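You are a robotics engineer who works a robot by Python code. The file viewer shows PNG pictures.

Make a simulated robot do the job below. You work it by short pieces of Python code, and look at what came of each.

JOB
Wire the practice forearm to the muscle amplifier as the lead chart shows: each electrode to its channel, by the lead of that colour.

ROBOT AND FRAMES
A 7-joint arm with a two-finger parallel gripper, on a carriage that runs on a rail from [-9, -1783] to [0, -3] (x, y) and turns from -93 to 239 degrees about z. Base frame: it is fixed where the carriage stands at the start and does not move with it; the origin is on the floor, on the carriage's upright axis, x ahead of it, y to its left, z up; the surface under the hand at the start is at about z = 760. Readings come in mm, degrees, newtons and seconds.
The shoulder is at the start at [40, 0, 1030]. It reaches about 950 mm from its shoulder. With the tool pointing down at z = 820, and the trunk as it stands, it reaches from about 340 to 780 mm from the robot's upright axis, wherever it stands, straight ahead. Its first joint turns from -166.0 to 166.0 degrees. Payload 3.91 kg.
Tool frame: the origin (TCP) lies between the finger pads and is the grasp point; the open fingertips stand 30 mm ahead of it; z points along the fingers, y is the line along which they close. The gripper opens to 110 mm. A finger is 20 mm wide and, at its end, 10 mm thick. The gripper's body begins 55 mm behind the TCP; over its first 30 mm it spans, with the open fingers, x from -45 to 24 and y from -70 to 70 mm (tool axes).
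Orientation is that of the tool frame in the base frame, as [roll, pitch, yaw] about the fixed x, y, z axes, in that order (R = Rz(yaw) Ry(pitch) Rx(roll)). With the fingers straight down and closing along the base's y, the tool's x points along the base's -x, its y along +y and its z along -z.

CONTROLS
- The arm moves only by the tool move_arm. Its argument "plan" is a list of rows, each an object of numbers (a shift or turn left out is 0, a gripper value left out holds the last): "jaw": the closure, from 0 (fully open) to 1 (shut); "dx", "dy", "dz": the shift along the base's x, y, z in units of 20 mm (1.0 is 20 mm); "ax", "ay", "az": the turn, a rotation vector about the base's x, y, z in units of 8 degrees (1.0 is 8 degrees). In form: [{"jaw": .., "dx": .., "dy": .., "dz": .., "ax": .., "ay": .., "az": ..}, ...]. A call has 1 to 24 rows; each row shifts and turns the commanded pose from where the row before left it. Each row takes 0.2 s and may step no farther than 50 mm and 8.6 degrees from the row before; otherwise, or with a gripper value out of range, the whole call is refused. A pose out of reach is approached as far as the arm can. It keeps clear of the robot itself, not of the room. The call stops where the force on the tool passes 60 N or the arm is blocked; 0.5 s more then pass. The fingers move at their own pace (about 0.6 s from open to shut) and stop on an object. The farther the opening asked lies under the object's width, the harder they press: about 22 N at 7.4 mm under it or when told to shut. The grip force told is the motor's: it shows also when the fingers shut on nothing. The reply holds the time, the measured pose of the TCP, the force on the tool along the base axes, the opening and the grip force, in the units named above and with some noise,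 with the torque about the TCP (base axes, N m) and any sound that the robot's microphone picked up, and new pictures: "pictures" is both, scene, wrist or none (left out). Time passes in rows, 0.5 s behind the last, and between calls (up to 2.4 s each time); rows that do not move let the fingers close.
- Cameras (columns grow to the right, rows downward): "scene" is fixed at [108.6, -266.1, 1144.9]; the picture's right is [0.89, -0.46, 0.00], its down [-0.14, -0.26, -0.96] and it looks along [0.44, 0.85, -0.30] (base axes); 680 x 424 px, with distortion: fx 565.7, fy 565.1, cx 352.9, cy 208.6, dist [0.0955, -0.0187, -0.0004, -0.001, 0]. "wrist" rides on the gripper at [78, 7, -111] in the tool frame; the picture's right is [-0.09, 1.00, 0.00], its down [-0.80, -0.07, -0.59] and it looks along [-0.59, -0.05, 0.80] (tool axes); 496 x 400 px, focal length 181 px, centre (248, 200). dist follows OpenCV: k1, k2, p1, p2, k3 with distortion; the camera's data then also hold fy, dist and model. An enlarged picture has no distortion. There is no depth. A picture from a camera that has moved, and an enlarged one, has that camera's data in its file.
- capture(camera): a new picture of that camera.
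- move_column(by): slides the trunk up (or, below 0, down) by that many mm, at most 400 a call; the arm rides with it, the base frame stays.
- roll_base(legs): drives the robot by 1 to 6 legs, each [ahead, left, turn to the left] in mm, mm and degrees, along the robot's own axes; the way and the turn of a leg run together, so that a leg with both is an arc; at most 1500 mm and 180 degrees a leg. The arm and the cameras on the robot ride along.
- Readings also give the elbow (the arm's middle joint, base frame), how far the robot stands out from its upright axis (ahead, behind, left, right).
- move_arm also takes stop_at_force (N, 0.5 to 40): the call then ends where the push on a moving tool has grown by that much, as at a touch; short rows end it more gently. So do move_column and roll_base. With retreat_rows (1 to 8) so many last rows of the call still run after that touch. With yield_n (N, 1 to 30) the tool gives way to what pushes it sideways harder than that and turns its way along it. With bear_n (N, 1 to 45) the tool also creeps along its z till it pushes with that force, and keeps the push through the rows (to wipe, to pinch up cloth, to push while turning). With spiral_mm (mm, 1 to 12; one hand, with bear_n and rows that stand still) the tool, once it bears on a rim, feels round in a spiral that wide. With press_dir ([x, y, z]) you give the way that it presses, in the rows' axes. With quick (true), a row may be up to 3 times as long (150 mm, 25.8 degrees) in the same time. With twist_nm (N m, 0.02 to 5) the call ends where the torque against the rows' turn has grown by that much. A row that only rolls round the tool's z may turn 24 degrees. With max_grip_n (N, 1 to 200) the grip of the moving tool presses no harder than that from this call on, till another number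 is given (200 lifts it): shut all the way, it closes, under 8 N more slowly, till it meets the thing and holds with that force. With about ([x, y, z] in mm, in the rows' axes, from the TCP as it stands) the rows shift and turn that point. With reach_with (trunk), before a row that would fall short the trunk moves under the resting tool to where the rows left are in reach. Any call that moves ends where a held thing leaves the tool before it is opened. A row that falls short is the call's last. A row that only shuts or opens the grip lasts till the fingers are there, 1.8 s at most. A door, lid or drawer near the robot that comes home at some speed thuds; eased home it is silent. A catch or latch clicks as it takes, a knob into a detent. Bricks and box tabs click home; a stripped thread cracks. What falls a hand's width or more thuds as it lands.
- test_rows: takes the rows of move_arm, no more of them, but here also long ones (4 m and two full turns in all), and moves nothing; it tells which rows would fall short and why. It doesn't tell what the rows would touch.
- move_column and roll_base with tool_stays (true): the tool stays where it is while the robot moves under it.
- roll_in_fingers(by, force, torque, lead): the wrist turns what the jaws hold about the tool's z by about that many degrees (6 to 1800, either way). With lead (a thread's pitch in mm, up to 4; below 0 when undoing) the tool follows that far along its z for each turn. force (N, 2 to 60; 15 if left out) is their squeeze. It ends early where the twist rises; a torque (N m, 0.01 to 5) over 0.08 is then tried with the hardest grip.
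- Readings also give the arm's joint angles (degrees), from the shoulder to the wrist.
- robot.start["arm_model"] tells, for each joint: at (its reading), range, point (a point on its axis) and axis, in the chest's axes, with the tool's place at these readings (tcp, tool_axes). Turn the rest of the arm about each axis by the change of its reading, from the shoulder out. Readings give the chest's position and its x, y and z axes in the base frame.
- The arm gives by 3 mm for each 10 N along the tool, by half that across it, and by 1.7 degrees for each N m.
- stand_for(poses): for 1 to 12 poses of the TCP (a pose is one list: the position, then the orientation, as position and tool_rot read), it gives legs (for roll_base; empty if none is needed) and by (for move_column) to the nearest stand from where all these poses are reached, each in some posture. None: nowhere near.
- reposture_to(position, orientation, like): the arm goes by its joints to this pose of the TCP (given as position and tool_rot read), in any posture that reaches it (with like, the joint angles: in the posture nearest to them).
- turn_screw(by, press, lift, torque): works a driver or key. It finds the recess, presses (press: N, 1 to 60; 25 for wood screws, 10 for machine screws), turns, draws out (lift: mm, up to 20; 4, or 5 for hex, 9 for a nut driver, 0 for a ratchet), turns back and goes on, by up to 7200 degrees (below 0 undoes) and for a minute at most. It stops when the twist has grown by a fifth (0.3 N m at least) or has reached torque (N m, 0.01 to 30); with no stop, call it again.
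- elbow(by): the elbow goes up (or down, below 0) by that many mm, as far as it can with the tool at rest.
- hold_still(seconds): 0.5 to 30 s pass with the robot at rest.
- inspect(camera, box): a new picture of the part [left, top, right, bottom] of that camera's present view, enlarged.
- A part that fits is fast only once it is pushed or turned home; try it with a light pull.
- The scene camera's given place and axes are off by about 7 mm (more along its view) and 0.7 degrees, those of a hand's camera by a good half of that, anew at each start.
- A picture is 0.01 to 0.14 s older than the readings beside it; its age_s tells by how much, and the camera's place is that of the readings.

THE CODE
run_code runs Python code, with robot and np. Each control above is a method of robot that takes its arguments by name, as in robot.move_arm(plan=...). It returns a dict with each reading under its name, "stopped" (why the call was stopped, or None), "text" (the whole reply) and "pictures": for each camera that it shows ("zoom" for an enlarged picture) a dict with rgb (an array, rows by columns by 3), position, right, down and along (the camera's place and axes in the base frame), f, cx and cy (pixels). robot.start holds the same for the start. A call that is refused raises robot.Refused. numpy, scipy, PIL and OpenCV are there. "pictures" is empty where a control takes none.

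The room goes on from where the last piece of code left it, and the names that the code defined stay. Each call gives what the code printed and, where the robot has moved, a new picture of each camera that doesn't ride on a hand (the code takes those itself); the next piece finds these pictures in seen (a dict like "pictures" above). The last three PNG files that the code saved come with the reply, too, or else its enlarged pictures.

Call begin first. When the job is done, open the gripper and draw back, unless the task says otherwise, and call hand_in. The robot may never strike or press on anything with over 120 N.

Request:
begin()

```text
The code runs in /workdir/runs/start0.
time_s: 0.0
position: [399.5, 402.5, 1043.6]
tool_rot: [-180.0, 0.0, -180.0]
ft_force: [0.2, -0.1, 0.2]
ft_torque: [0.01, -0.03, 0.02]
grip_width: 109.7
gripper_force: 0.0
joint angles: [-39.5, 25.4, 12.0, 88.6, -5.6, 66.6, 52.5]
elbow: [188.2, 133.7, 1354.6]
trunk travel left (down, up): [-475.0, 115.0]
robot x, y, heading: [1.0, 0.7, 0.0]
stands out: [454.0, 209.0, 473.0, 1994.0]
chest position: [-0.2, -0.5, 1031.4]
chest axes: [[1.0, 0.0, 0.0], [0.0, 1.0, 0.0], [0.0, 0.0, 1.0]]
at 0 s; pictures: scene
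```

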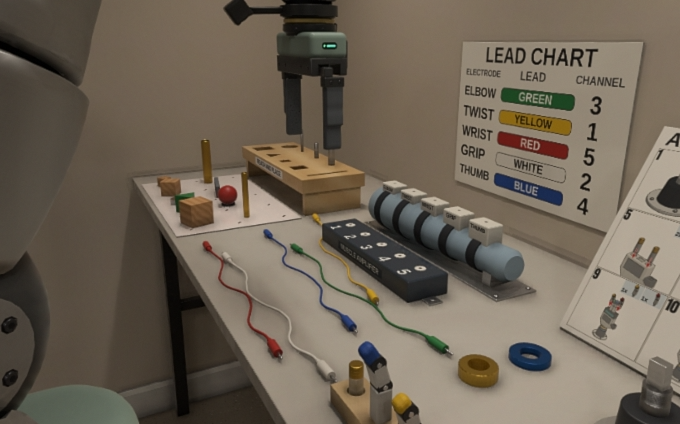

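```python
from PIL import Image
print(robot.start.keys())
print(robot.start['arm_model'])
def save(p,name,scale=1):
    im=Image.fromarray(np.asarray(p['rgb']).astype(np.uint8))
    if scale!=1: im=im.resize((int(im.width*scale),int(im.height*scale)),Image.LANCZOS)
    im.save(name)
r=robot.capture(camera='wrist'); w0=r['pictures']['wrist']; save(w0,'w0.png',2)
print({k:v for k,v in w0.items() if k!='rgb'})
r=robot.inspect(camera='scene',box=[440,30,660,240]); save(r['pictures']['zoom'],'z1.png')
r=robot.inspect(camera='scene',box=[300,160,550,320]); save(r['pictures']['zoom'],'z2.png')
print({k:v for k,v in r['pictures']['zoom'].items() if k!='rgb'}, r['pictures']['zoom']['rgb'].shape)
```

```text
dict_keys(['stopped', 'text', 'time_s', 'position', 'tool_rot', 'ft_force', 'ft_torque', 'grip_width', 'gripper_force', 'joint angles', 'elbow', 'trunk travel left (down, up)', 'robot x, y, heading', 'stands out', 'chest position', 'chest axes', 'pictures', 'arm_model'])
{'at': [-39.47, 25.4, 11.97, 88.57, -5.55, 66.61, 52.52], 'range': [[-164.0, 164.0], [-84.0, 118.0], [-147.0, 147.0], [2.0, 147.0], [-164.0, 164.0], [-115.0, 115.0], [-172.0, 172.0]], 'point': [[40.0, 0.0, -160.0], [40.0, 0.0, 0.0], [77.7, 31.1, 103.0], [186.6, 130.9, 327.4], [263.0, 224.4, 316.2], [399.7, 402.8, 219.1], [399.6, 402.8, 149.1]], 'axis': [[0.0, 0.0, -1.0], [-0.6356, 0.772, 0.0], [0.3311, 0.2727, 0.9033], [-0.7665, 0.636, 0.089], [0.5584, 0.7285, -0.3969], [-0.7936, 0.6084, 0.0002], [-0.0001, 0.0001, -1.0]], 'slides': [False, False, False, False, False, False, False], 'tcp': [399.6, 402.8, 14.1], 'tool_axes': [[-1.0, -0.0001, 0.0001], [-0.0001, 1.0, 0.0001], [-0.0001, 0.0001, -1.0]]}
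{'position': array([ 322. ,  409.7, 1156.9]), 'right': array([8.830e-02, 9.961e-01, 3.000e-04]), 'down': array([ 0.801 , -0.0712,  0.5944]), 'along': array([ 0.592 , -0.0522, -0.8042]), 'f': 180.7, 'cx': 248.0, 'cy': 200.0, 'age_s': 0.04}
{'position': array([ 108.6, -266.1, 1144.9]), 'right': array([ 0.8895, -0.4569,  0.    ]), 'down': array([-0.135 , -0.2627, -0.9554]), 'along': array([ 0.4365,  0.8498, -0.2954]), 'f': 1500.5, 'cx': 151.2, 'cy': 128.8, 'age_s': 0.04} (423, 680, 3)
at 0 s; pictures: w0.png, z1.png, z2.png
```

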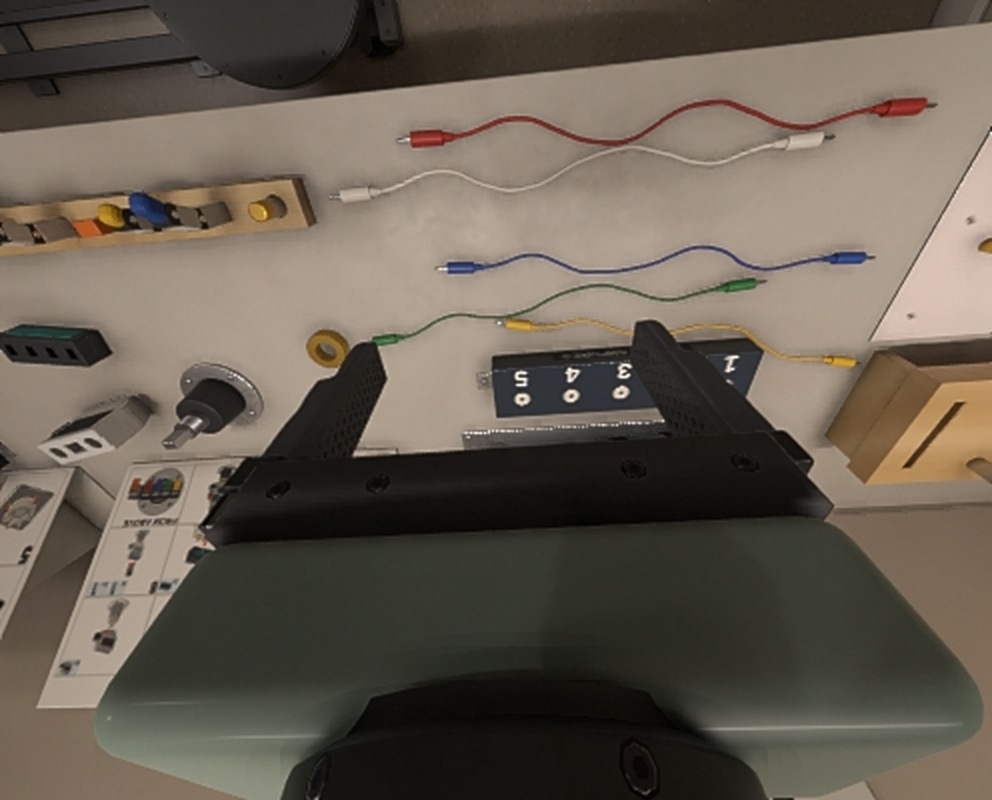

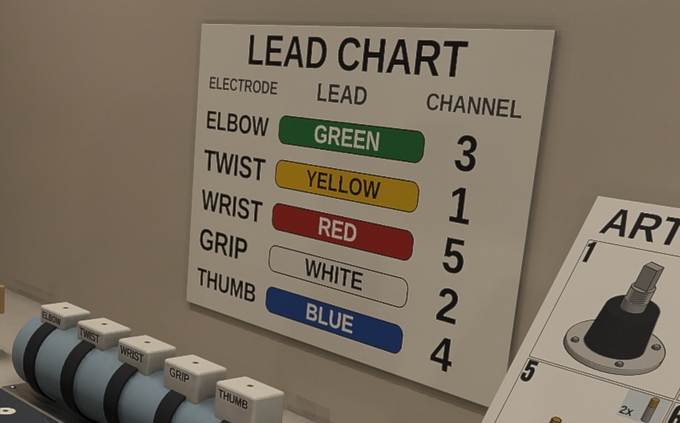

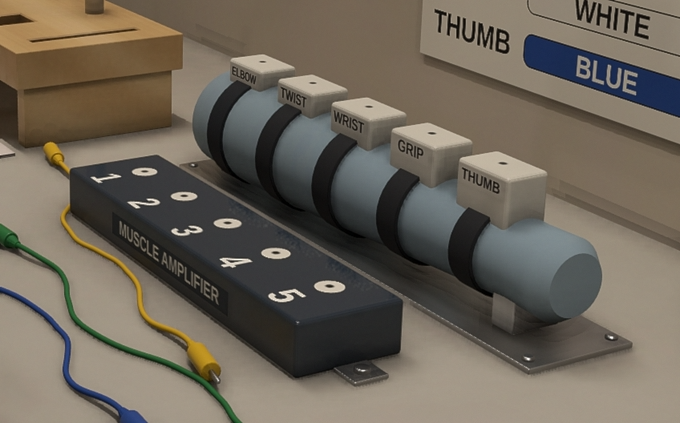

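```python
import cv2
from scipy.spatial.transform import Rotation as Rot
np.set_printoptions(precision=2,suppress=True,linewidth=150)
def ray(p,u,v):
    if 'dist' in p and p.get('dist') is not None:
        K=np.array([[p['f'],0,p['cx']],[0,p.get('fy',p['f']),p['cy']],[0,0,1.]])
        x,y=cv2.undistortPoints(np.array([[[u,v]]],float),K,np.array(p['dist'],float))[0,0]
    else:
        x=(u-p['cx'])/p['f']; y=(v-p['cy'])/p['f']
    d=np.array(p['along'])+x*np.array(p['right'])+y*np.array(p['down'])
    return np.array(p['position'],float),d/np.linalg.norm(d)
def onz(p,u,v,z):
    o,d=ray(p,u,v); return o+d*(z-o[2])/d[2]
def proj(p,X):
    d=np.array(X,float)-np.array(p['position'])
    z=d@np.array(p['along']); x=d@np.array(p['right'])/z; y=d@np.array(p['down'])/z
    if 'dist' in p and p.get('dist') is not None:
        k=p['dist']; r2=x*x+y*y; s=1+k[0]*r2+k[1]*r2*r2
        x,y=x*s+2*k[2]*x*y+k[3]*(r2+2*x*x), y*s+k[2]*(r2+2*y*y)+2*k[3]*x*y
    return np.array([p['cx']+p['f']*x,p['cy']+p.get('fy',p['f'])*y])
def tri(rays):
    A=np.zeros((3,3));b=np.zeros(3)
    for o,d in rays:
        M=np.eye(3)-np.outer(d,d);A+=M;b+=M@o
    X=np.linalg.solve(A,b)
    return X,[float(np.linalg.norm(np.cross(X-o,d))) for o,d in rays]
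s0=robot.start['pictures']['scene']
print({k:v for k,v in s0.items() if k!='rgb'})
for n,(u,v) in dict(redA=(427,138),redB=(908,106),whA=(355,194),whB=(805,141),blA=(461,268),blB=(850,258),grA=(386,340),grB=(741,285),yeA=(518,325),yeB=(841,361)).items():
    print(n,onz(w0,u/2,v/2,766))
print(tri([ray(w0,522/2,399/2),ray(s0,421,268)]))
r=robot.inspect(camera='scene',box=[250,310,370,390]); save(r['pictures']['zoom'],'z1.png')
r=robot.inspect(camera='scene',box=[180,200,340,290]); save(r['pictures']['zoom'],'z2.png')
r=robot.inspect(camera='wrist',box=[155,50,255,130]); save(r['pictures']['zoom'],'z3.png')
print(r['pictures']['zoom']['rgb'].shape)
```

```text
{'position': array([ 108.6, -266.1, 1144.9]), 'right': array([ 0.89, -0.46,  0.  ]), 'down': array([-0.14, -0.26, -0.96]), 'along': array([ 0.44,  0.85, -0.3 ]), 'f': 565.7, 'cx': 352.9, 'cy': 208.6, 'fy': 565.1, 'dist': array([ 0.1 , -0.02, -0.  , -0.  ,  0.  ]), 'model': 'radial', 'age_s': 0.04}
redA [320.24 349.33 766.  ]
redB [334.46 756.23 766.  ]
whA [356.53 272.83 766.  ]
whB [351.7  680.01 766.  ]
blA [433.33 362.75 766.  ]
blB [459.06 768.21 766.  ]
grA [509.08 260.97 766.  ]
grB [478.25 663.86 766.  ]
yeA [503.7  419.48 766.  ]
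yeB [587.62 817.86 766.  ]
(array([585.67, 419.58, 793.34]), [4.386522438211962, 4.386522438212267])
(400, 496, 3)
at 0 s; pictures: z1.png, z2.png, z3.png
```

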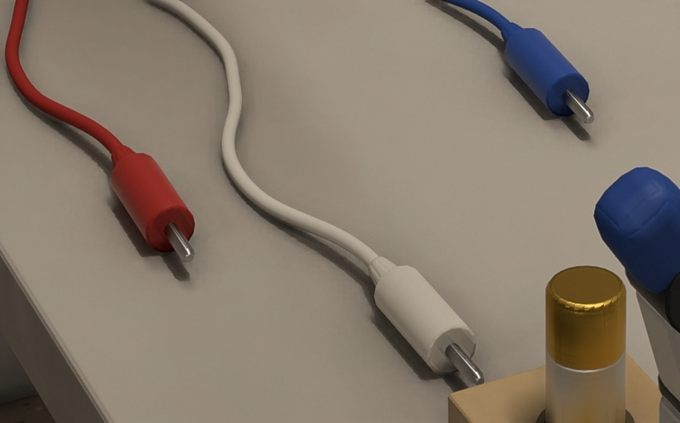

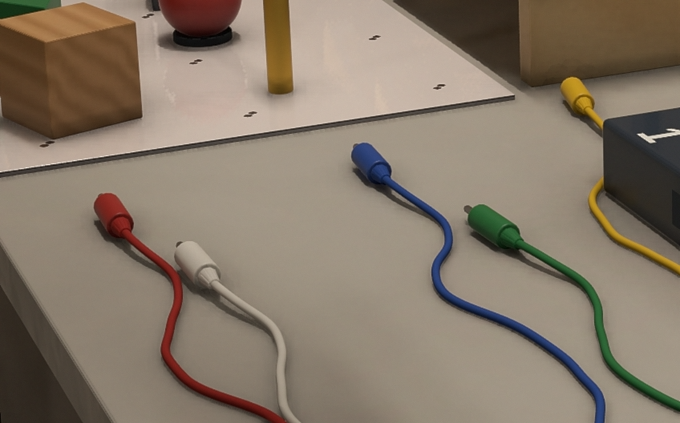

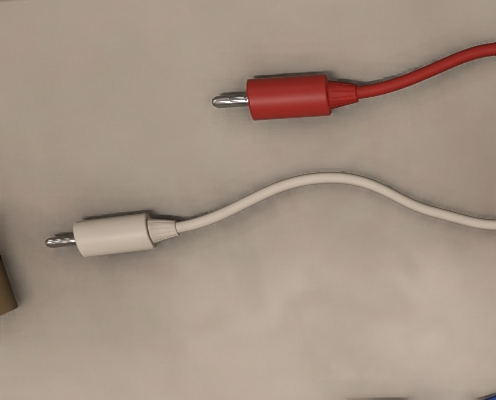

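```python
last=robot.start
def Rof(r): return Rot.from_euler('xyz',r['tool_rot'],degrees=True).as_matrix()
def pose(): return np.array(last['position'],float),Rof(last)
def mkrows(p0,R0,p1,R1,step=40,astep=7,jaw=None,ease=True):
    dp=np.array(p1,float)-p0; rv=Rot.from_matrix(R1@R0.T).as_rotvec(degrees=True)
    n=int(max(1,np.ceil(np.linalg.norm(dp)/step),np.ceil(np.linalg.norm(rv)/astep)))
    rows=[]
    for i in range(n):
        row=dict(dx=dp[0]/n/20,dy=dp[1]/n/20,dz=dp[2]/n/20,ax=rv[0]/n/8,ay=rv[1]/n/8,az=rv[2]/n/8)
        row={k:float(v) for k,v in row.items()}
        if jaw is not None: row['jaw']=float(jaw)
        rows.append(row)
    return rows
def brief(r):
    print('t',r['time_s'],'pos',np.array(r['position']),'rot',np.array(r['tool_rot']),'F',np.array(r['ft_force']),'w',r['grip_width'],'gf',r['gripper_force'],'q',np.array(r['joint angles']),'stop',r['stopped'])
def mv(rows,verbose=True,**kw):
    global last
    for i in range(0,len(rows),24):
        last=robot.move_arm(plan=rows[i:i+24],**kw)
        if last['stopped']: 
            print(last['text']); break
    if verbose: brief(last)
    return last
def goto(p=None,R=None,step=40,astep=7,jaw=None,**kw):
    p0,R0=pose()
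    if p is None:p=p0
    if R is None:R=R0
    return mv(mkrows(p0,R0,p,R,step,astep,jaw),**kw)
def cap(cam='wrist'):
    return robot.capture(camera=cam)['pictures'][cam]
def zoom(cam,box):
    return robot.inspect(camera=cam,box=[float(b) for b in box])['pictures']['zoom']
Rdown=np.diag([-1.,1,-1])
p0,R0=pose()
print(robot.test_rows(plan=mkrows(p0,R0,[560,490,1010],Rdown))['text'])
r=goto([560,490,1010],Rdown)
print(r['text'])
w1=cap(); save(w1,'w1.png',2)
```

```text
every row is in reach
t 1.6 pos [ 556.7  490.  1010.8] rot [-180.    -0.1 -180. ] F [-0.4  0.1  0.1] w 109.7 gf 0.0 q [-41.1  62.4   9.4  27.1  -8.3  90.9  45.4] stop None
time_s: 1.6
position: [556.7, 490.0, 1010.8]
tool_rot: [-180.0, -0.1, -180.0]
ft_force: [-0.4, 0.1, 0.1]
ft_torque: [-0.01, -0.01, -0.01]
grip_width: 109.7
gripper_force: 0.0
joint angles: [-41.1, 62.4, 9.4, 27.1, -8.3, 90.9, 45.4]
elbow: [305.8, 240.9, 1173.1]
joints allow a turn about the tool's z of: [130.0, -220.0]
trunk travel left (down, up): [-475.0, 115.0]
robot x, y, heading: [0.9, 0.7, 0.0]
stands out: [614.0, 209.0, 559.0, 1994.0]
chest position: [-0.5, -0.7, 1031.5]
chest axes: [[1.0, 0.0, 0.0002], [0.0, 1.0, 0.0002], [-0.0002, -0.0002, 1.0]]
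at 2 s; pictures: scene, w1.png
```

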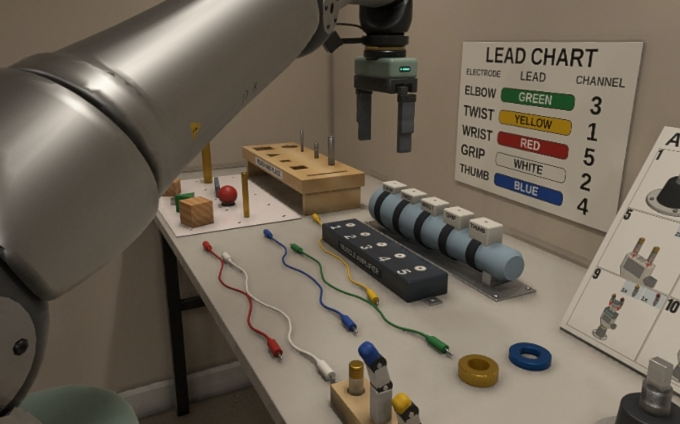

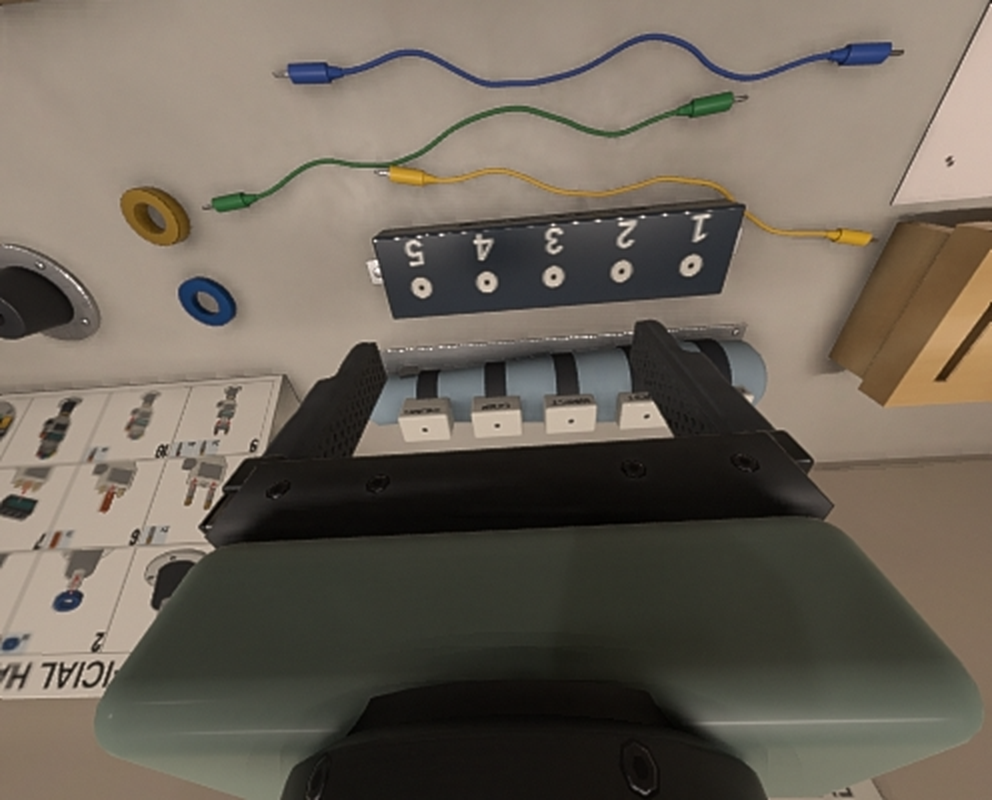

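```python
wz=zoom('wrist',[175,90,385,230]); save(wz,'z1.png',2)
sz=zoom('scene',[300,160,550,320]); save(sz,'z2.png',1.5)
amp_s={5:(329,287),4:(275,253),3:(227,223),2:(184,196),1:(144,171)}
amp_w={5:(421,288),4:(487,282),3:(553,276),2:(621,271),1:(691,265)}
el_s={'THUMB':(501,163),'GRIP':(432,133),'WRIST':(369,106),'TWIST':(314,83),'ELBOW':(263,61)}
el_w={'THUMB':(424,430),'GRIP':(497,426),'WRIST':(571,421),'TWIST':(646,416)}
for k in amp_s: print(k,tri([ray(sz,*amp_s[k]),ray(w1,amp_w[k][0]/2,amp_w[k][1]/2)]))
for k in el_w: print(k,tri([ray(sz,*el_s[k]),ray(w1,el_w[k][0]/2,el_w[k][1]/2)]))
print(onz(sz,*el_s['ELBOW'],850))
for n,(u,v) in dict(blA=(308,73),blB=(868,53),grA=(228,203),grB=(716,103),yeA=(407,175),yeB=(854,237)).items():
    print(n,onz(w1,u/2,v/2,767))
```

```text
5 (array([585.22, 419.28, 792.24]), [5.128314640802427, 5.128314640802493])
4 (array([585.19, 480.21, 791.87]), [5.072484300327638, 5.0724843003278135])
3 (array([585.05, 540.22, 791.52]), [5.146255636709514, 5.146255636709783])
2 (array([586.02, 601.45, 790.54]), [5.405453837949392, 5.405453837949723])
1 (array([586.37, 663.63, 789.73]), [5.514162985837453, 5.514162985837425])
THUMB (array([699.95, 408.83, 857.34]), [5.10284805979974, 5.102848059799829])
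GRIP (array([701.51, 478.92, 856.67]), [5.161591173777671, 5.16159117377775])
WRIST (array([701.44, 549.07, 856.51]), [5.260685852475054, 5.2606858524749365])
TWIST (array([702.48, 619.36, 855.29]), [5.312640049093618, 5.31264004909346])
[703.56 701.54 850.  ]
blA [434.26 361.73 767.  ]
blB [458.92 764.61 767.  ]
grA [510.   258.91 767.  ]
grB [477.84 664.01 767.  ]
yeA [503.17 419.18 767.  ]
yeB [586.4  815.61 767.  ]
at 2 s; pictures: z1.png, z2.png
```

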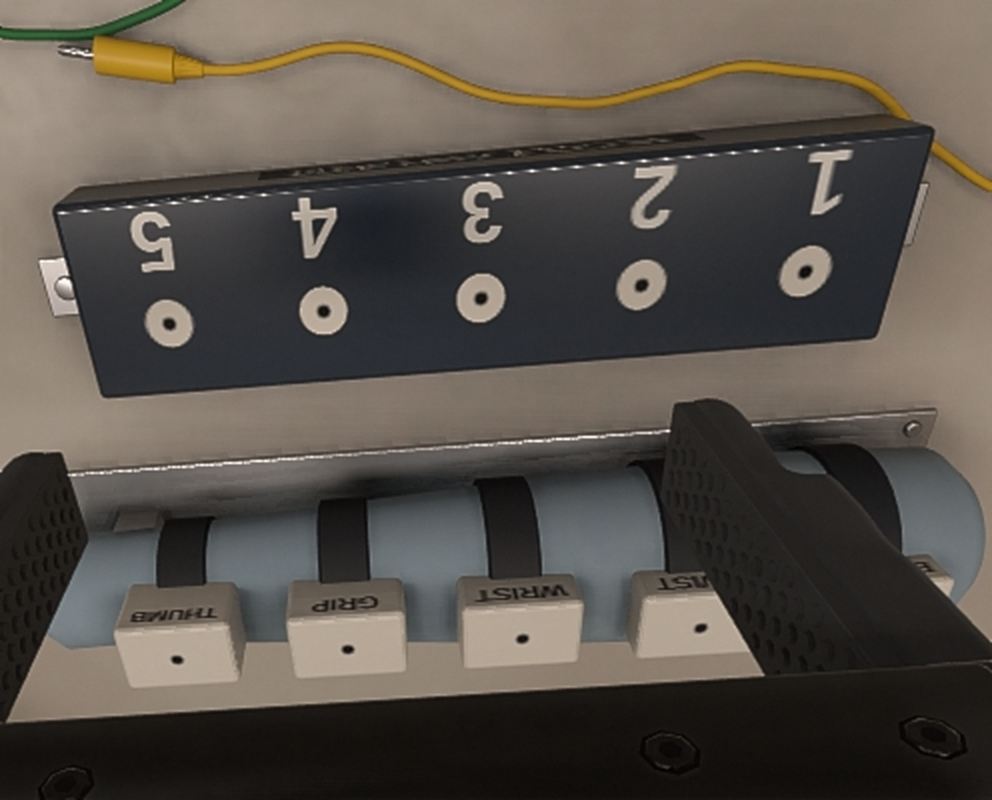

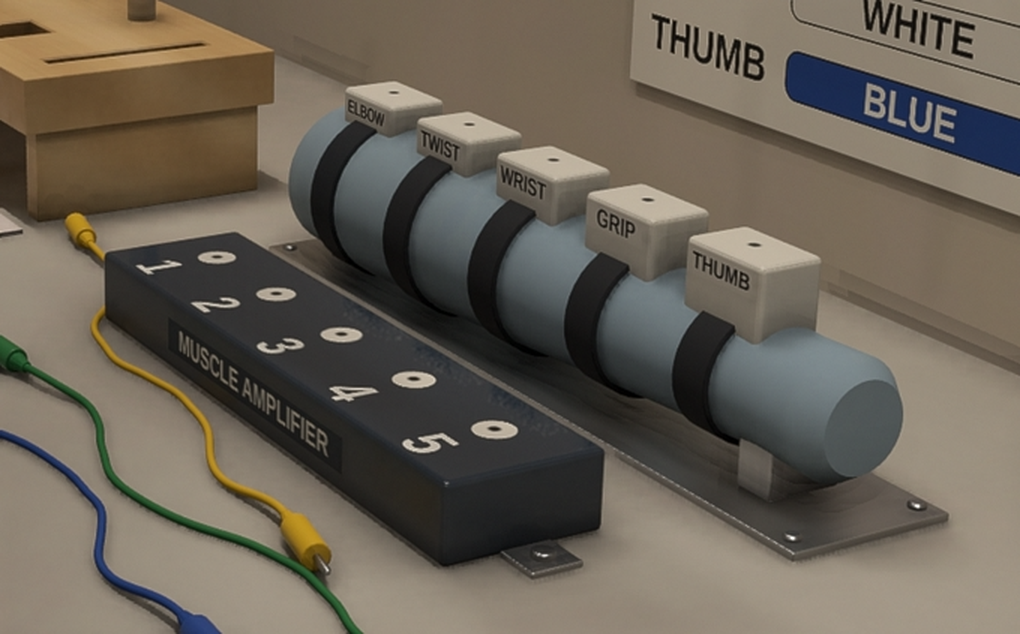

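```python
AM=robot.start['arm_model']
def FK(q,chest=None,heading=0.,full=False):
    R=np.eye(3);t=np.zeros(3);pts=[]
    for i in range(7):
        a=np.array(AM['axis'][i],float);a/=np.linalg.norm(a);p=np.array(AM['point'][i],float)
        pts.append(R@p+t)
        Ri=Rot.from_rotvec(a*np.radians(q[i]-AM['at'][i])).as_matrix()
        t=t+R@(p-Ri@p);R=R@Ri
    P=R@np.array(AM['tcp'])+t; Rt=R@np.array(AM['tool_axes']).T
    if chest is None: chest=np.array([0,0,1030.])
    H=Rot.from_euler('z',heading,degrees=True).as_matrix()
    if full: return H@P+chest,H@Rt,[H@x+chest for x in pts]
    return H@P+chest,H@Rt
print(FK(last['joint angles']))
for q4 in [2,5,10,15,20,27,40]:
    q=list(last['joint angles']);q[3]=q4
    P,R,pts=FK(q,full=True); print(q4,np.linalg.norm(pts[5]-pts[1]))
z=zoom('scene',[310,0,470,160]); save(z,'z1.png',2)
print(z['rgb'].shape)
def Rtool(az,tilt,camtop):
    # tool z points along azimuth az, tilt from straight down; camera (+x) on upper or lower side
    h=np.array([np.cos(np.radians(az)),np.sin(np.radians(az)),0]);t=np.radians(tilt)
    zz=h*np.sin(t)-np.array([0,0,1.])*np.cos(t)
    x=h*np.cos(t)+np.array([0,0,1.])*np.sin(t)
    if not camtop:x=-x
    return np.column_stack([x,np.cross(zz,x),zz])
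def eul(R): return Rot.from_matrix(R).as_euler('xyz',degrees=True)
for az,tilt in [(45,60),(30,60),(20,60),(45,55),(45,50)]:
    R=Rtool(az,tilt,True); P=np.array([702,689,873])-22*R[:,2]
    print(az,tilt,robot.stand_for(poses=[[float(x) for x in list(P)+list(eul(R))]])['text'])
```

```text
(array([ 558.83,  489.13, 1010.59]), array([[-1.,  0., -0.],
       [ 0.,  1., -0.],
       [ 0., -0., -1.]]))
2 741.2413344797114
5 742.6304828369582
10 743.8151995966325
15 743.5850282879312
20 741.9404079911081
27 737.2681516488137
40 721.3205006173665
(423, 680, 3)
45 60 legs: None
by: None
30 60 legs: None
by: None
20 60 legs: None
by: None
45 55 legs: None
by: None
45 50 legs: None
by: None
at 2 s; pictures: scene, z1.png
```

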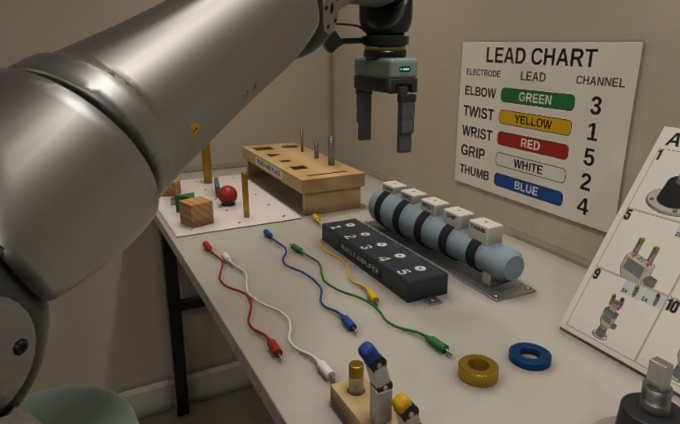

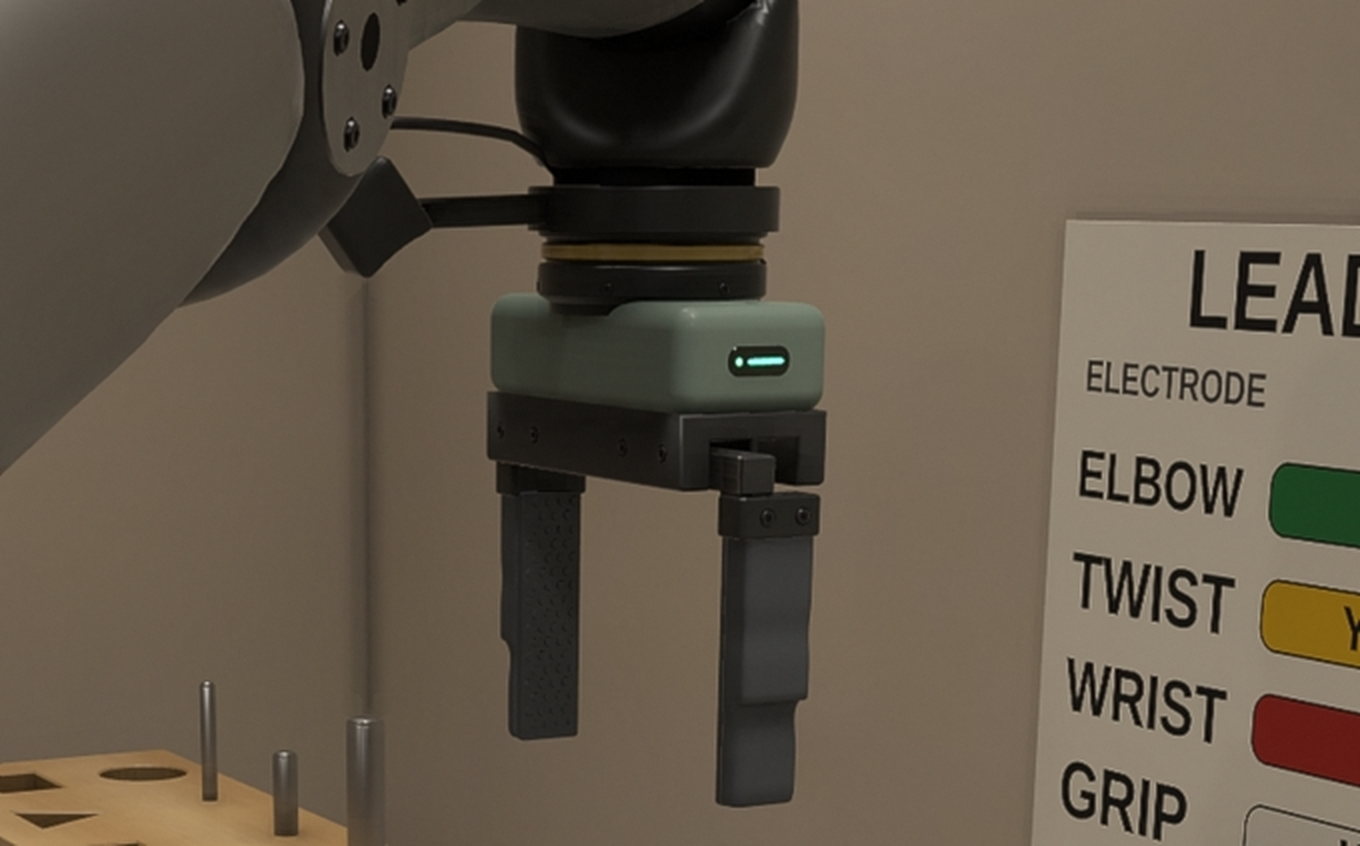

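```python
def P6(P,R): return [float(x) for x in list(P)+list(eul(R))]
for camtop in (True,False):
  for az,tilt in [(45,65),(45,70),(45,75),(45,80),(35,75),(55,75)]:
    R=Rtool(az,tilt,camtop); P=np.array([702,689,872])-27*R[:,2]
    print(camtop,az,tilt,robot.stand_for(poses=[P6(P,R),P6(P+[0,0,25],R)])['text'].replace('\n',' '))
for nm,S in dict(ch1=[585,662,807],ch2=[585,601,807],TW=[702,619,872]).items():
  for az,tilt in [(45,50),(45,60),(20,60),(20,70),(0,70)]:
    R=Rtool(az,tilt,nm=='TW'); P=np.array(S)-27*R[:,2]
    print(nm,az,tilt,robot.stand_for(poses=[P6(P,R),P6(P+[0,0,25],R)])['text'].replace('\n',' '))
print(robot.hold_still(seconds=0.5)['text'])
```

```text
True 45 65 legs: None by: None
True 45 70 legs: None by: None
True 45 75 legs: None by: None
True 45 80 legs: None by: None
True 35 75 legs: None by: None
True 55 75 legs: None by: None
False 45 65 legs: None by: None
False 45 70 legs: None by: None
False 45 75 legs: None by: None
False 45 80 legs: None by: None
False 35 75 legs: None by: None
False 55 75 legs: None by: None
ch1 45 50 legs: [] by: 0.0
ch1 45 60 legs: [] by: -100.0
ch1 20 60 legs: [] by: -100.0
ch1 20 70 legs: [] by: -100.0
ch1 0 70 legs: None by: None
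ch2 45 50 legs: [] by: 0.0
ch2 45 60 legs: [] by: -100.0
ch2 20 60 legs: [] by: -100.0
ch2 20 70 legs: [] by: -100.0
ch2 0 70 legs: [] by: -100.0
TW 45 50 legs: None by: None
TW 45 60 legs: [[0.0, 0.0, 15.0]] by: 0.0
TW 20 60 legs: None by: None
TW 20 70 legs: [[0.0, 0.0, 15.0]] by: -100.0
TW 0 70 legs: None by: None
time_s: 2.1
position: [557.2, 490.1, 1010.4]
tool_rot: [-180.0, 0.0, -180.0]
ft_force: [-0.4, 0.5, -0.1]
mean force: [-0.11, 0.29, -0.51]
ft_torque: [0.04, -0.01, 0.02]
grip_width: 109.7
gripper_force: 0.0
joint angles: [-41.1, 62.2, 9.4, 27.5, -8.3, 90.6, 45.4]
elbow: [301.7, 237.1, 1172.7]
trunk travel left (down, up): [-475.0, 115.0]
robot x, y, heading: [1.0, 0.7, 0.0]
stands out: [614.0, 209.0, 560.0, 1994.0]
chest position: [-0.2, -0.5, 1031.4]
chest axes: [[1.0, 0.0, 0.0], [0.0, 1.0, 0.0], [0.0, 0.0, 1.0]]
at 2 s; pictures: scene
```

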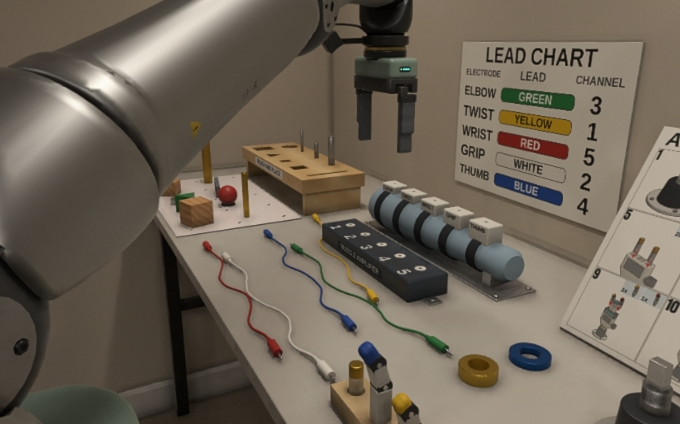

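```python
goto([450,420,1030],Rdown)
last=robot.roll_base(legs=[[0,0,42]],tool_stays=True)
print(last['text'])
print({k:v for k,v in last['pictures'].get('scene',{}).items() if k!='rgb'})
for camtop in (True,False):
  for az,tilt in [(45,60),(45,65),(45,70),(45,75),(45,80),(35,75),(55,75)]:
    R=Rtool(az,tilt,camtop); P=np.array([702,689,872])-27*R[:,2]
    p0,R0=pose()
    print(camtop,az,tilt,robot.stand_for(poses=[P6(P,R),P6(P+[0,0,25],R)])['text'].replace('\n',' '))
    print('   ',robot.test_rows(plan=mkrows(p0,R0,P,R,step=50,astep=8.5))['text'])
```

```text
t 3.4 pos [ 452.3  419.9 1032.1] rot [ 179.9    0.1 -180. ] F [-0.6  0.2 -0.5] w 109.7 gf 0.0 q [-38.6  33.2  10.6  77.8  -6.2  69.4  49.7] stop None
time_s: 9.7
position: [458.3, 415.1, 1029.6]
tool_rot: [179.8, 0.3, 179.5]
ft_force: [0.3, -0.1, 0.6]
ft_torque: [-0.05, -0.03, 0.02]
grip_width: 109.7
gripper_force: 0.0
joint angles: [-4.1, 31.3, -4.7, 80.7, 2.5, 67.8, 41.0]
elbow: [192.6, 186.6, 1334.4]
trunk travel left (down, up): [-475.0, 115.0]
robot x, y, heading: [-0.2, 3.7, 41.3]
stands out: [673.0, 1411.0, 281.0, 1568.0]
chest position: [-0.2, -0.5, 1031.4]
chest axes: [[0.7511, 0.6602, -0.0001], [-0.6602, 0.7511, 0.0], [0.0, 0.0001, 1.0]]
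{'position': array([ 108.6, -266.1, 1144.9]), 'right': array([ 0.89, -0.46,  0.  ]), 'down': array([-0.14, -0.26, -0.96]), 'along': array([ 0.44,  0.85, -0.3 ]), 'f': 565.7, 'cx': 352.9, 'cy': 208.6, 'fy': 565.1, 'dist': array([ 0.1 , -0.02, -0.  , -0.  ,  0.  ]), 'model': 'radial', 'age_s': 0.036}
True 45 60 legs: None by: None
    every row is in reach
True 45 65 legs: None by: None
    every row is in reach
True 45 70 legs: None by: None
    every row is in reach
True 45 75 legs: None by: None
    every row is in reach
True 45 80 legs: None by: None
    every row is in reach
True 35 75 legs: None by: None
    every row is in reach
True 55 75 legs: None by: None
    every row is in reach
False 45 60 legs: None by: None
    every row is in reach
False 45 65 legs: None by: None
    every row is in reach
False 45 70 legs: None by: None
    every row is in reach
False 45 75 legs: None by: None
    every row is in reach
False 45 80 legs: None by: None
    every row is in reach
False 35 75 legs: None by: None
    every row is in reach
False 55 75 legs: None by: None
    every row is in reach
at 10 s; pictures: scene
```

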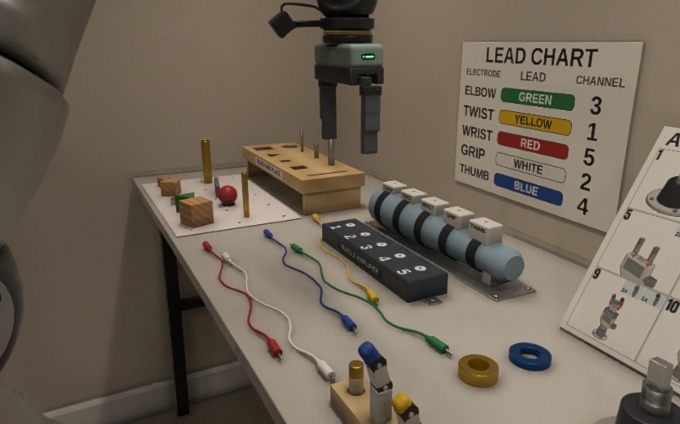

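```python
from scipy import ndimage as ndi
SOCK={'5':[585.2,419.3,793],'4':[585.2,480,793],'3':[585.2,540,793],'2':[585.5,600.5,793],'1':[586,661,793],
      'THUMB':[700,409,857],'GRIP':[701,479,857],'WRIST':[701.4,549,857],'TWIST':[702,619,857],'ELBOW':[702,689,857]}
SOCK={k:np.array(v,float) for k,v in SOCK.items()}
# nominal mount of wrist camera in the tool frame
def camR(p): 
    M=np.column_stack([p['right'],p['down'],p['along']]); U,_,Vt=np.linalg.svd(M); return U@Vt
Rm0=Rof(robot.start).T@camR(w0); tm0=Rof(robot.start).T@(w0['position']-np.array(robot.start['position']))
print(Rm0,tm0)
def findhole(z,uv,maxd=60):
    g=cv2.GaussianBlur(np.asarray(z['rgb']).astype(np.float32).mean(2),(0,0),1.0)
    cl=cv2.morphologyEx(g,cv2.MORPH_CLOSE,cv2.getStructuringElement(cv2.MORPH_ELLIPSE,(45,45)))
    br=g>0.62*np.percentile(g[max(0,int(uv[1])-70):int(uv[1])+70,max(0,int(uv[0])-70):int(uv[0])+70],99)
    holes=ndi.binary_fill_holes(br)&~br
    lab,n=ndi.label(holes); best=None
    for i in range(1,n+1):
        m=lab==i; a=m.sum()
        if a<12 or a>2500: continue
        ys,xs=np.nonzero(m); c=np.array([xs.mean(),ys.mean()])
        ev=np.linalg.eigvalsh(np.cov(xs,ys)); fill=a/(4*np.pi*np.sqrt(max(ev[0]*ev[1],1e-6)))
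        if fill<0.93: continue
        d=np.linalg.norm(c-uv)
        if d<maxd and (best is None or d<best[0]): best=(d,c,a)
    return best
OBS=[]
def survey(tag,names=None,cam='wrist'):
    full=cap(cam); tiles=[]
    for k in (names or SOCK):
        d=SOCK[k]-full['position']
        if d@full['along']<30: continue
        u,v=proj(full,SOCK[k])
        if cam=='wrist':
            if not(15<u<481 and 10<v<225): continue
            bw,bh=82,66; W,H=496,400
        else: bw,bh=112,70; W,H=680,424
        l=int(np.clip(u-bw/2,0,W-bw)); t=int(np.clip(v-bh/2,0,H-bh))
        z=zoom(cam,[l,t,l+bw,t+bh]); uv=proj(z,SOCK[k])
        b=findhole(z,uv,maxd=70)
        im=np.asarray(z['rgb']).copy()
        if b is not None:
            c=b[1]; OBS.append(dict(tag=tag,k=k,cam=cam,xy=np.array([(c[0]-z['cx'])/z['f'],(c[1]-z['cy'])/z['f']]),pos=np.array(z['position']),R=camR(z)))
            cv2.drawMarker(im,(int(round(c[0])),int(round(c[1]))),(255,0,0),cv2.MARKER_CROSS,40,1)
        cv2.circle(im,(int(uv[0]),int(uv[1])),3,(0,255,0),1)
        im=cv2.copyMakeBorder(im,100,100,100,100,cv2.BORDER_CONSTANT)[int(uv[1]):int(uv[1])+200,int(uv[0]):int(uv[0])+200].copy()
        cv2.putText(im,tag+' '+k,(3,15),0,0.5,(255,255,0),1); tiles.append(im)
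    return full,tiles
def sheet(tiles,name,n=7):
    tiles=list(tiles)
    while len(tiles)%n: tiles.append(np.zeros_like(tiles[0]))
    Image.fromarray(np.vstack([np.hstack(tiles[i:i+n]) for i in range(0,len(tiles),n)])).save(name)
goto([470,440,1010],Rdown)
```

```text
[[-0.09 -0.8  -0.59]
 [ 1.   -0.07 -0.05]
 [-0.   -0.59  0.8 ]] [  77.5    7.2 -113.3]
t 10.3 pos [ 469.6  439.5 1010.7] rot [-179.6   -0.1  179.8] F [0.1 0.  0. ] w 109.7 gf 0.1 q [-4.8 36.4 -4.4 75.3  2.5 68.7 41.7] stop None
at 10 s; pictures: scene
```

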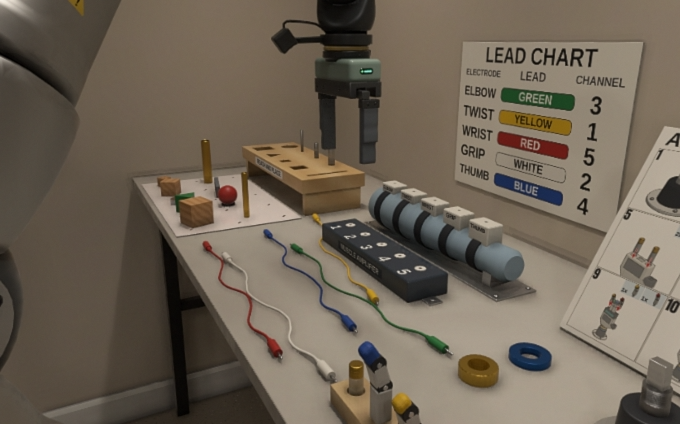

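```python
assert np.linalg.norm(np.array(last['position'])-[470,440,1010])<6
T=[]
f,t=survey('S',cam='scene'); T+=t
goto([530,480,940],Rdown); robot.hold_still(seconds=0.5)
fa,t=survey('a'); T+=t
goto([620,570,970],Rtool(30,30,False)); robot.hold_still(seconds=0.5)
fb,t=survey('b'); T+=t
sheet(T,'sheet.png'); save(fa,'wa.png',2); save(fb,'wb.png',2)
```

```text
t 11.4 pos [531.8 481.6 940.9] rot [ 179.9    0.1 -180. ] F [-0.7  0.3  0.5] w 109.7 gf 0.0 q [-2.8 52.7 -4.1 57.1  3.5 70.2 40.5] stop None
t 13.7 pos [618.  569.  971.3] rot [ 180.    29.7 -150. ] F [ 0.  -1.  -0.6] w 109.7 gf 0.1 q [-4.3 58.  -2.8 45.9 -6.5 47.4 17.8] stop None
at 14 s; pictures: scene, sheet.png, wa.png, wb.png
```

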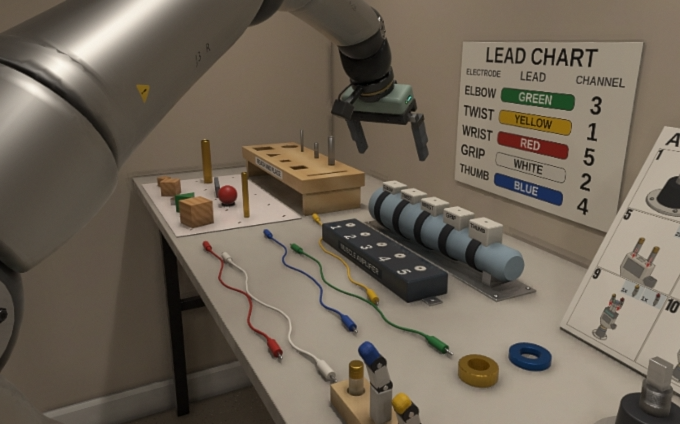

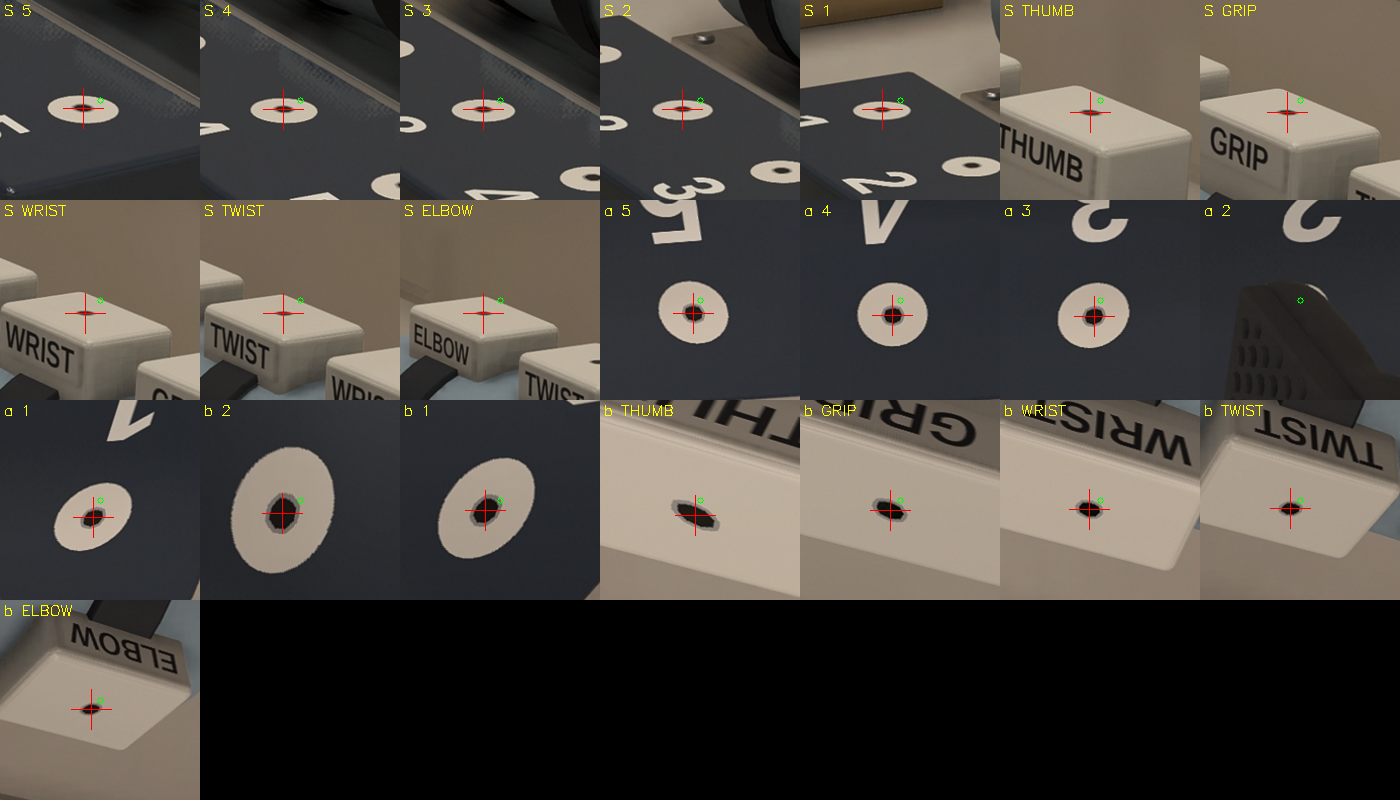

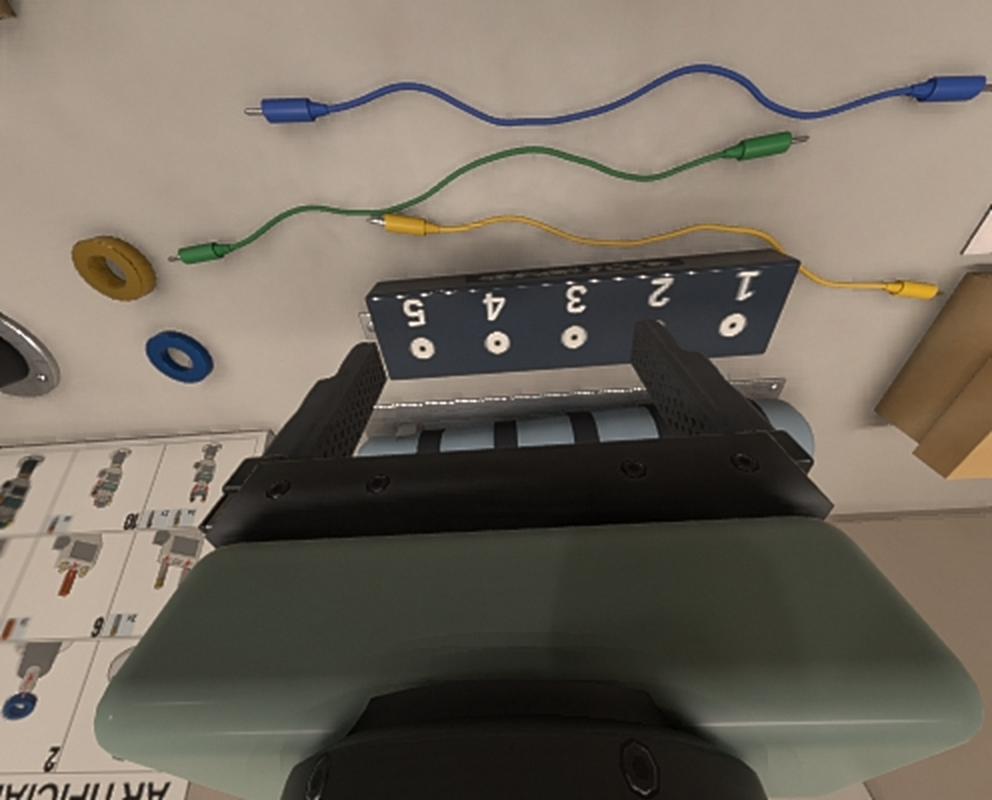

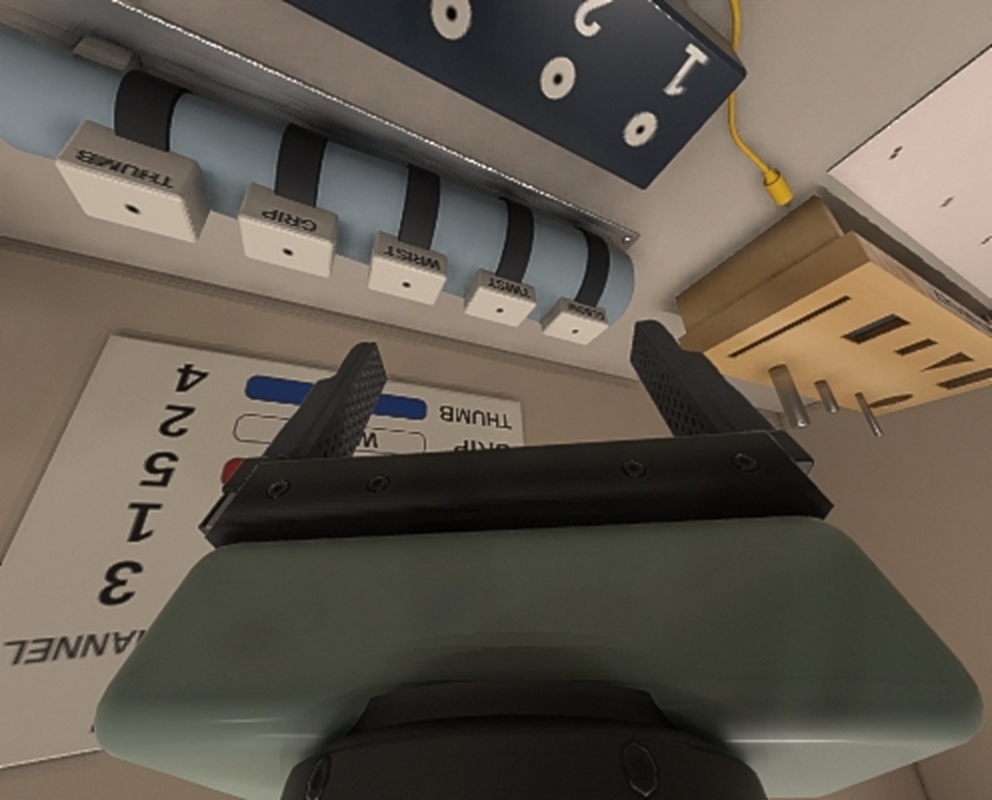

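```python
for i in range(6):
    r=robot.capture(camera='wrist'); p=r['pictures']['wrist']
    if 'position' in r:
        print(np.array(r['position']),np.array(r['tool_rot']),p['position'],Rof(r).T@(p['position']-np.array(r['position'])), Rot.from_matrix(Rm0.T@Rof(r).T@camR(p)).as_rotvec(degrees=True))
    else: print(r.keys(),p['position'],p['along'])
for i in range(4):
    r=robot.hold_still(seconds=0.5); print(np.array(r['position']),np.array(r['tool_rot']),r['joint angles'])
    p=cap(); print('   ',p['position'],Rof(r).T@(p['position']-np.array(r['position'])), Rot.from_matrix(Rm0.T@Rof(r).T@camR(p)).as_rotvec(degrees=True))
```

```text
dict_keys(['stopped', 'text', 'taken', 'pictures']) [ 509.9  512.  1029.5] [ 0.82  0.41 -0.41]
dict_keys(['stopped', 'text', 'taken', 'pictures']) [ 509.9  512.  1029.5] [ 0.82  0.41 -0.41]
dict_keys(['stopped', 'text', 'taken', 'pictures']) [ 509.9  512.  1029.5] [ 0.82  0.41 -0.41]
dict_keys(['stopped', 'text', 'taken', 'pictures']) [ 509.9  512.  1029.5] [ 0.82  0.41 -0.41]
dict_keys(['stopped', 'text', 'taken', 'pictures']) [ 509.9  512.  1029.5] [ 0.82  0.41 -0.41]
dict_keys(['stopped', 'text', 'taken', 'pictures']) [ 509.9  512.  1029.5] [ 0.82  0.41 -0.41]
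[617.8 568.9 971.4] [ 179.9   29.7 -150.2] [-4.3, 58.0, -2.9, 46.1, -6.5, 47.3, 17.9]
    [ 509.9  512.  1029.5] [  77.11    4.44 -110.86] [ 0.02  0.18 -0.12]
[617.8 568.9 971.4] [ 179.9   29.8 -150. ] [-4.3, 58.0, -2.9, 46.1, -6.5, 47.3, 17.9]
    [ 509.9  512.  1029.5] [  76.9     4.87 -110.99] [ 0.11 -0.01 -0.04]
[617.8 568.9 971.4] [ 179.9   29.8 -150. ] [-4.3, 58.0, -2.9, 46.1, -6.5, 47.3, 17.9]
    [ 509.9  512.  1029.5] [  76.9     4.87 -110.99] [ 0.11 -0.01 -0.04]
[617.8 568.9 971.4] [ 179.8   29.8 -150. ] [-4.3, 58.0, -2.9, 46.1, -6.5, 47.3, 17.9]
    [ 509.9  512.  1029.5] [  76.9     5.06 -110.98] [ 0.11 -0.09 -0.1 ]
at 16 s; pictures: scene
```

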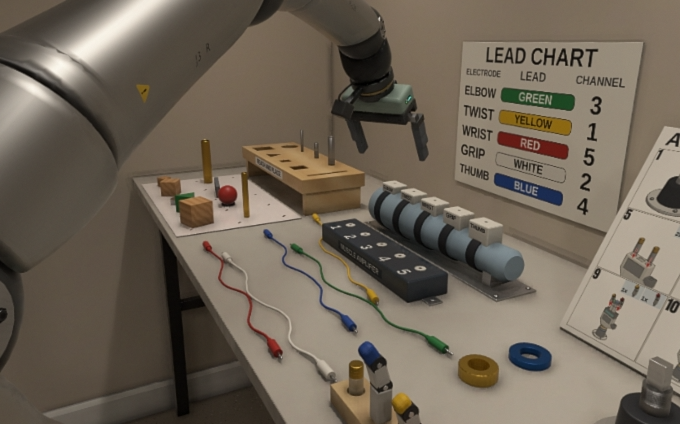

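```python
def still(n=2):
    global last
    P=[];Rs=[]
    for i in range(n):
        last=robot.hold_still(seconds=0.5); P.append(last['position']); Rs.append(Rof(last))
    return np.mean(P,0),Rot.from_matrix(Rs).mean().as_matrix()
TP={'b':still(),'a':(np.array([531.8,481.6,940.9]),Rot.from_euler('xyz',[179.9,0.1,-180],degrees=True).as_matrix())}
def yawR(xaz): return Rot.from_euler('z',xaz,degrees=True).as_matrix()@np.diag([1.,-1,-1])
T=[];FULL={}
def station(tag,P,R):
    global T
    goto(P,R); TP[tag]=still(); f,t=survey(tag); T+=t; FULL[tag]=f
    print('   mount',TP[tag][1].T@(f['position']-TP[tag][0]),Rot.from_matrix(Rm0.T@TP[tag][1].T@camR(f)).as_rotvec(degrees=True))
station('c',[600,470,900],Rtool(15,35,False))
goto([560,470,980],Rdown)
station('d',[560,480,960],yawR(270))
station('e',[570,520,960],Rtool(0,45,True))
sheet(T,'sheet.png'); save(FULL['e'],'wa.png',2)
```

```text
t 18.6 pos [599.6 469.  899.8] rot [-180.    35.3 -164.4] F [ 0.5 -0.7  0.2] w 109.7 gf 0.2 q [-11.5  48.8 -17.4  80.3  -9.4  21.1  37.1] stop None
   mount [  77.56    6.25 -112.72] [ 0.02 -0.05  0.  ]
t 21.3 pos [561.4 470.6 980.1] rot [-179.9    0.1  180. ] F [ 0.6  0.2 -0.2] w 109.7 gf 0.0 q [-1.2 54.9 -6.4 46.4  5.2 78.9 37.8] stop None
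t 24.3 pos [559.6 479.8 959.8] rot [-179.9   -0.1  -90.3] F [ 0.6 -0.3  0.2] w 109.7 gf 0.0 q [  4.4  56.7   9.3  46.6  -8.   77.2 -46. ] stop None
   mount [  79.69    5.85 -113.01] [ 0.08 -0.04 -0.12]
t 28.7 pos [569.3 520.8 960.9] rot [179.7 -44.8   0.5] F [-0.1 -0.9 -1. ] w 109.7 gf 0.0 q [-10.2  47.3  -0.4  73.9 -55.1  41.6 -91.7] stop None
   mount [  80.26    7.34 -111.24] [ 0.02 -0.13  0.05]
at 30 s; pictures: scene, sheet.png, wa.png
```

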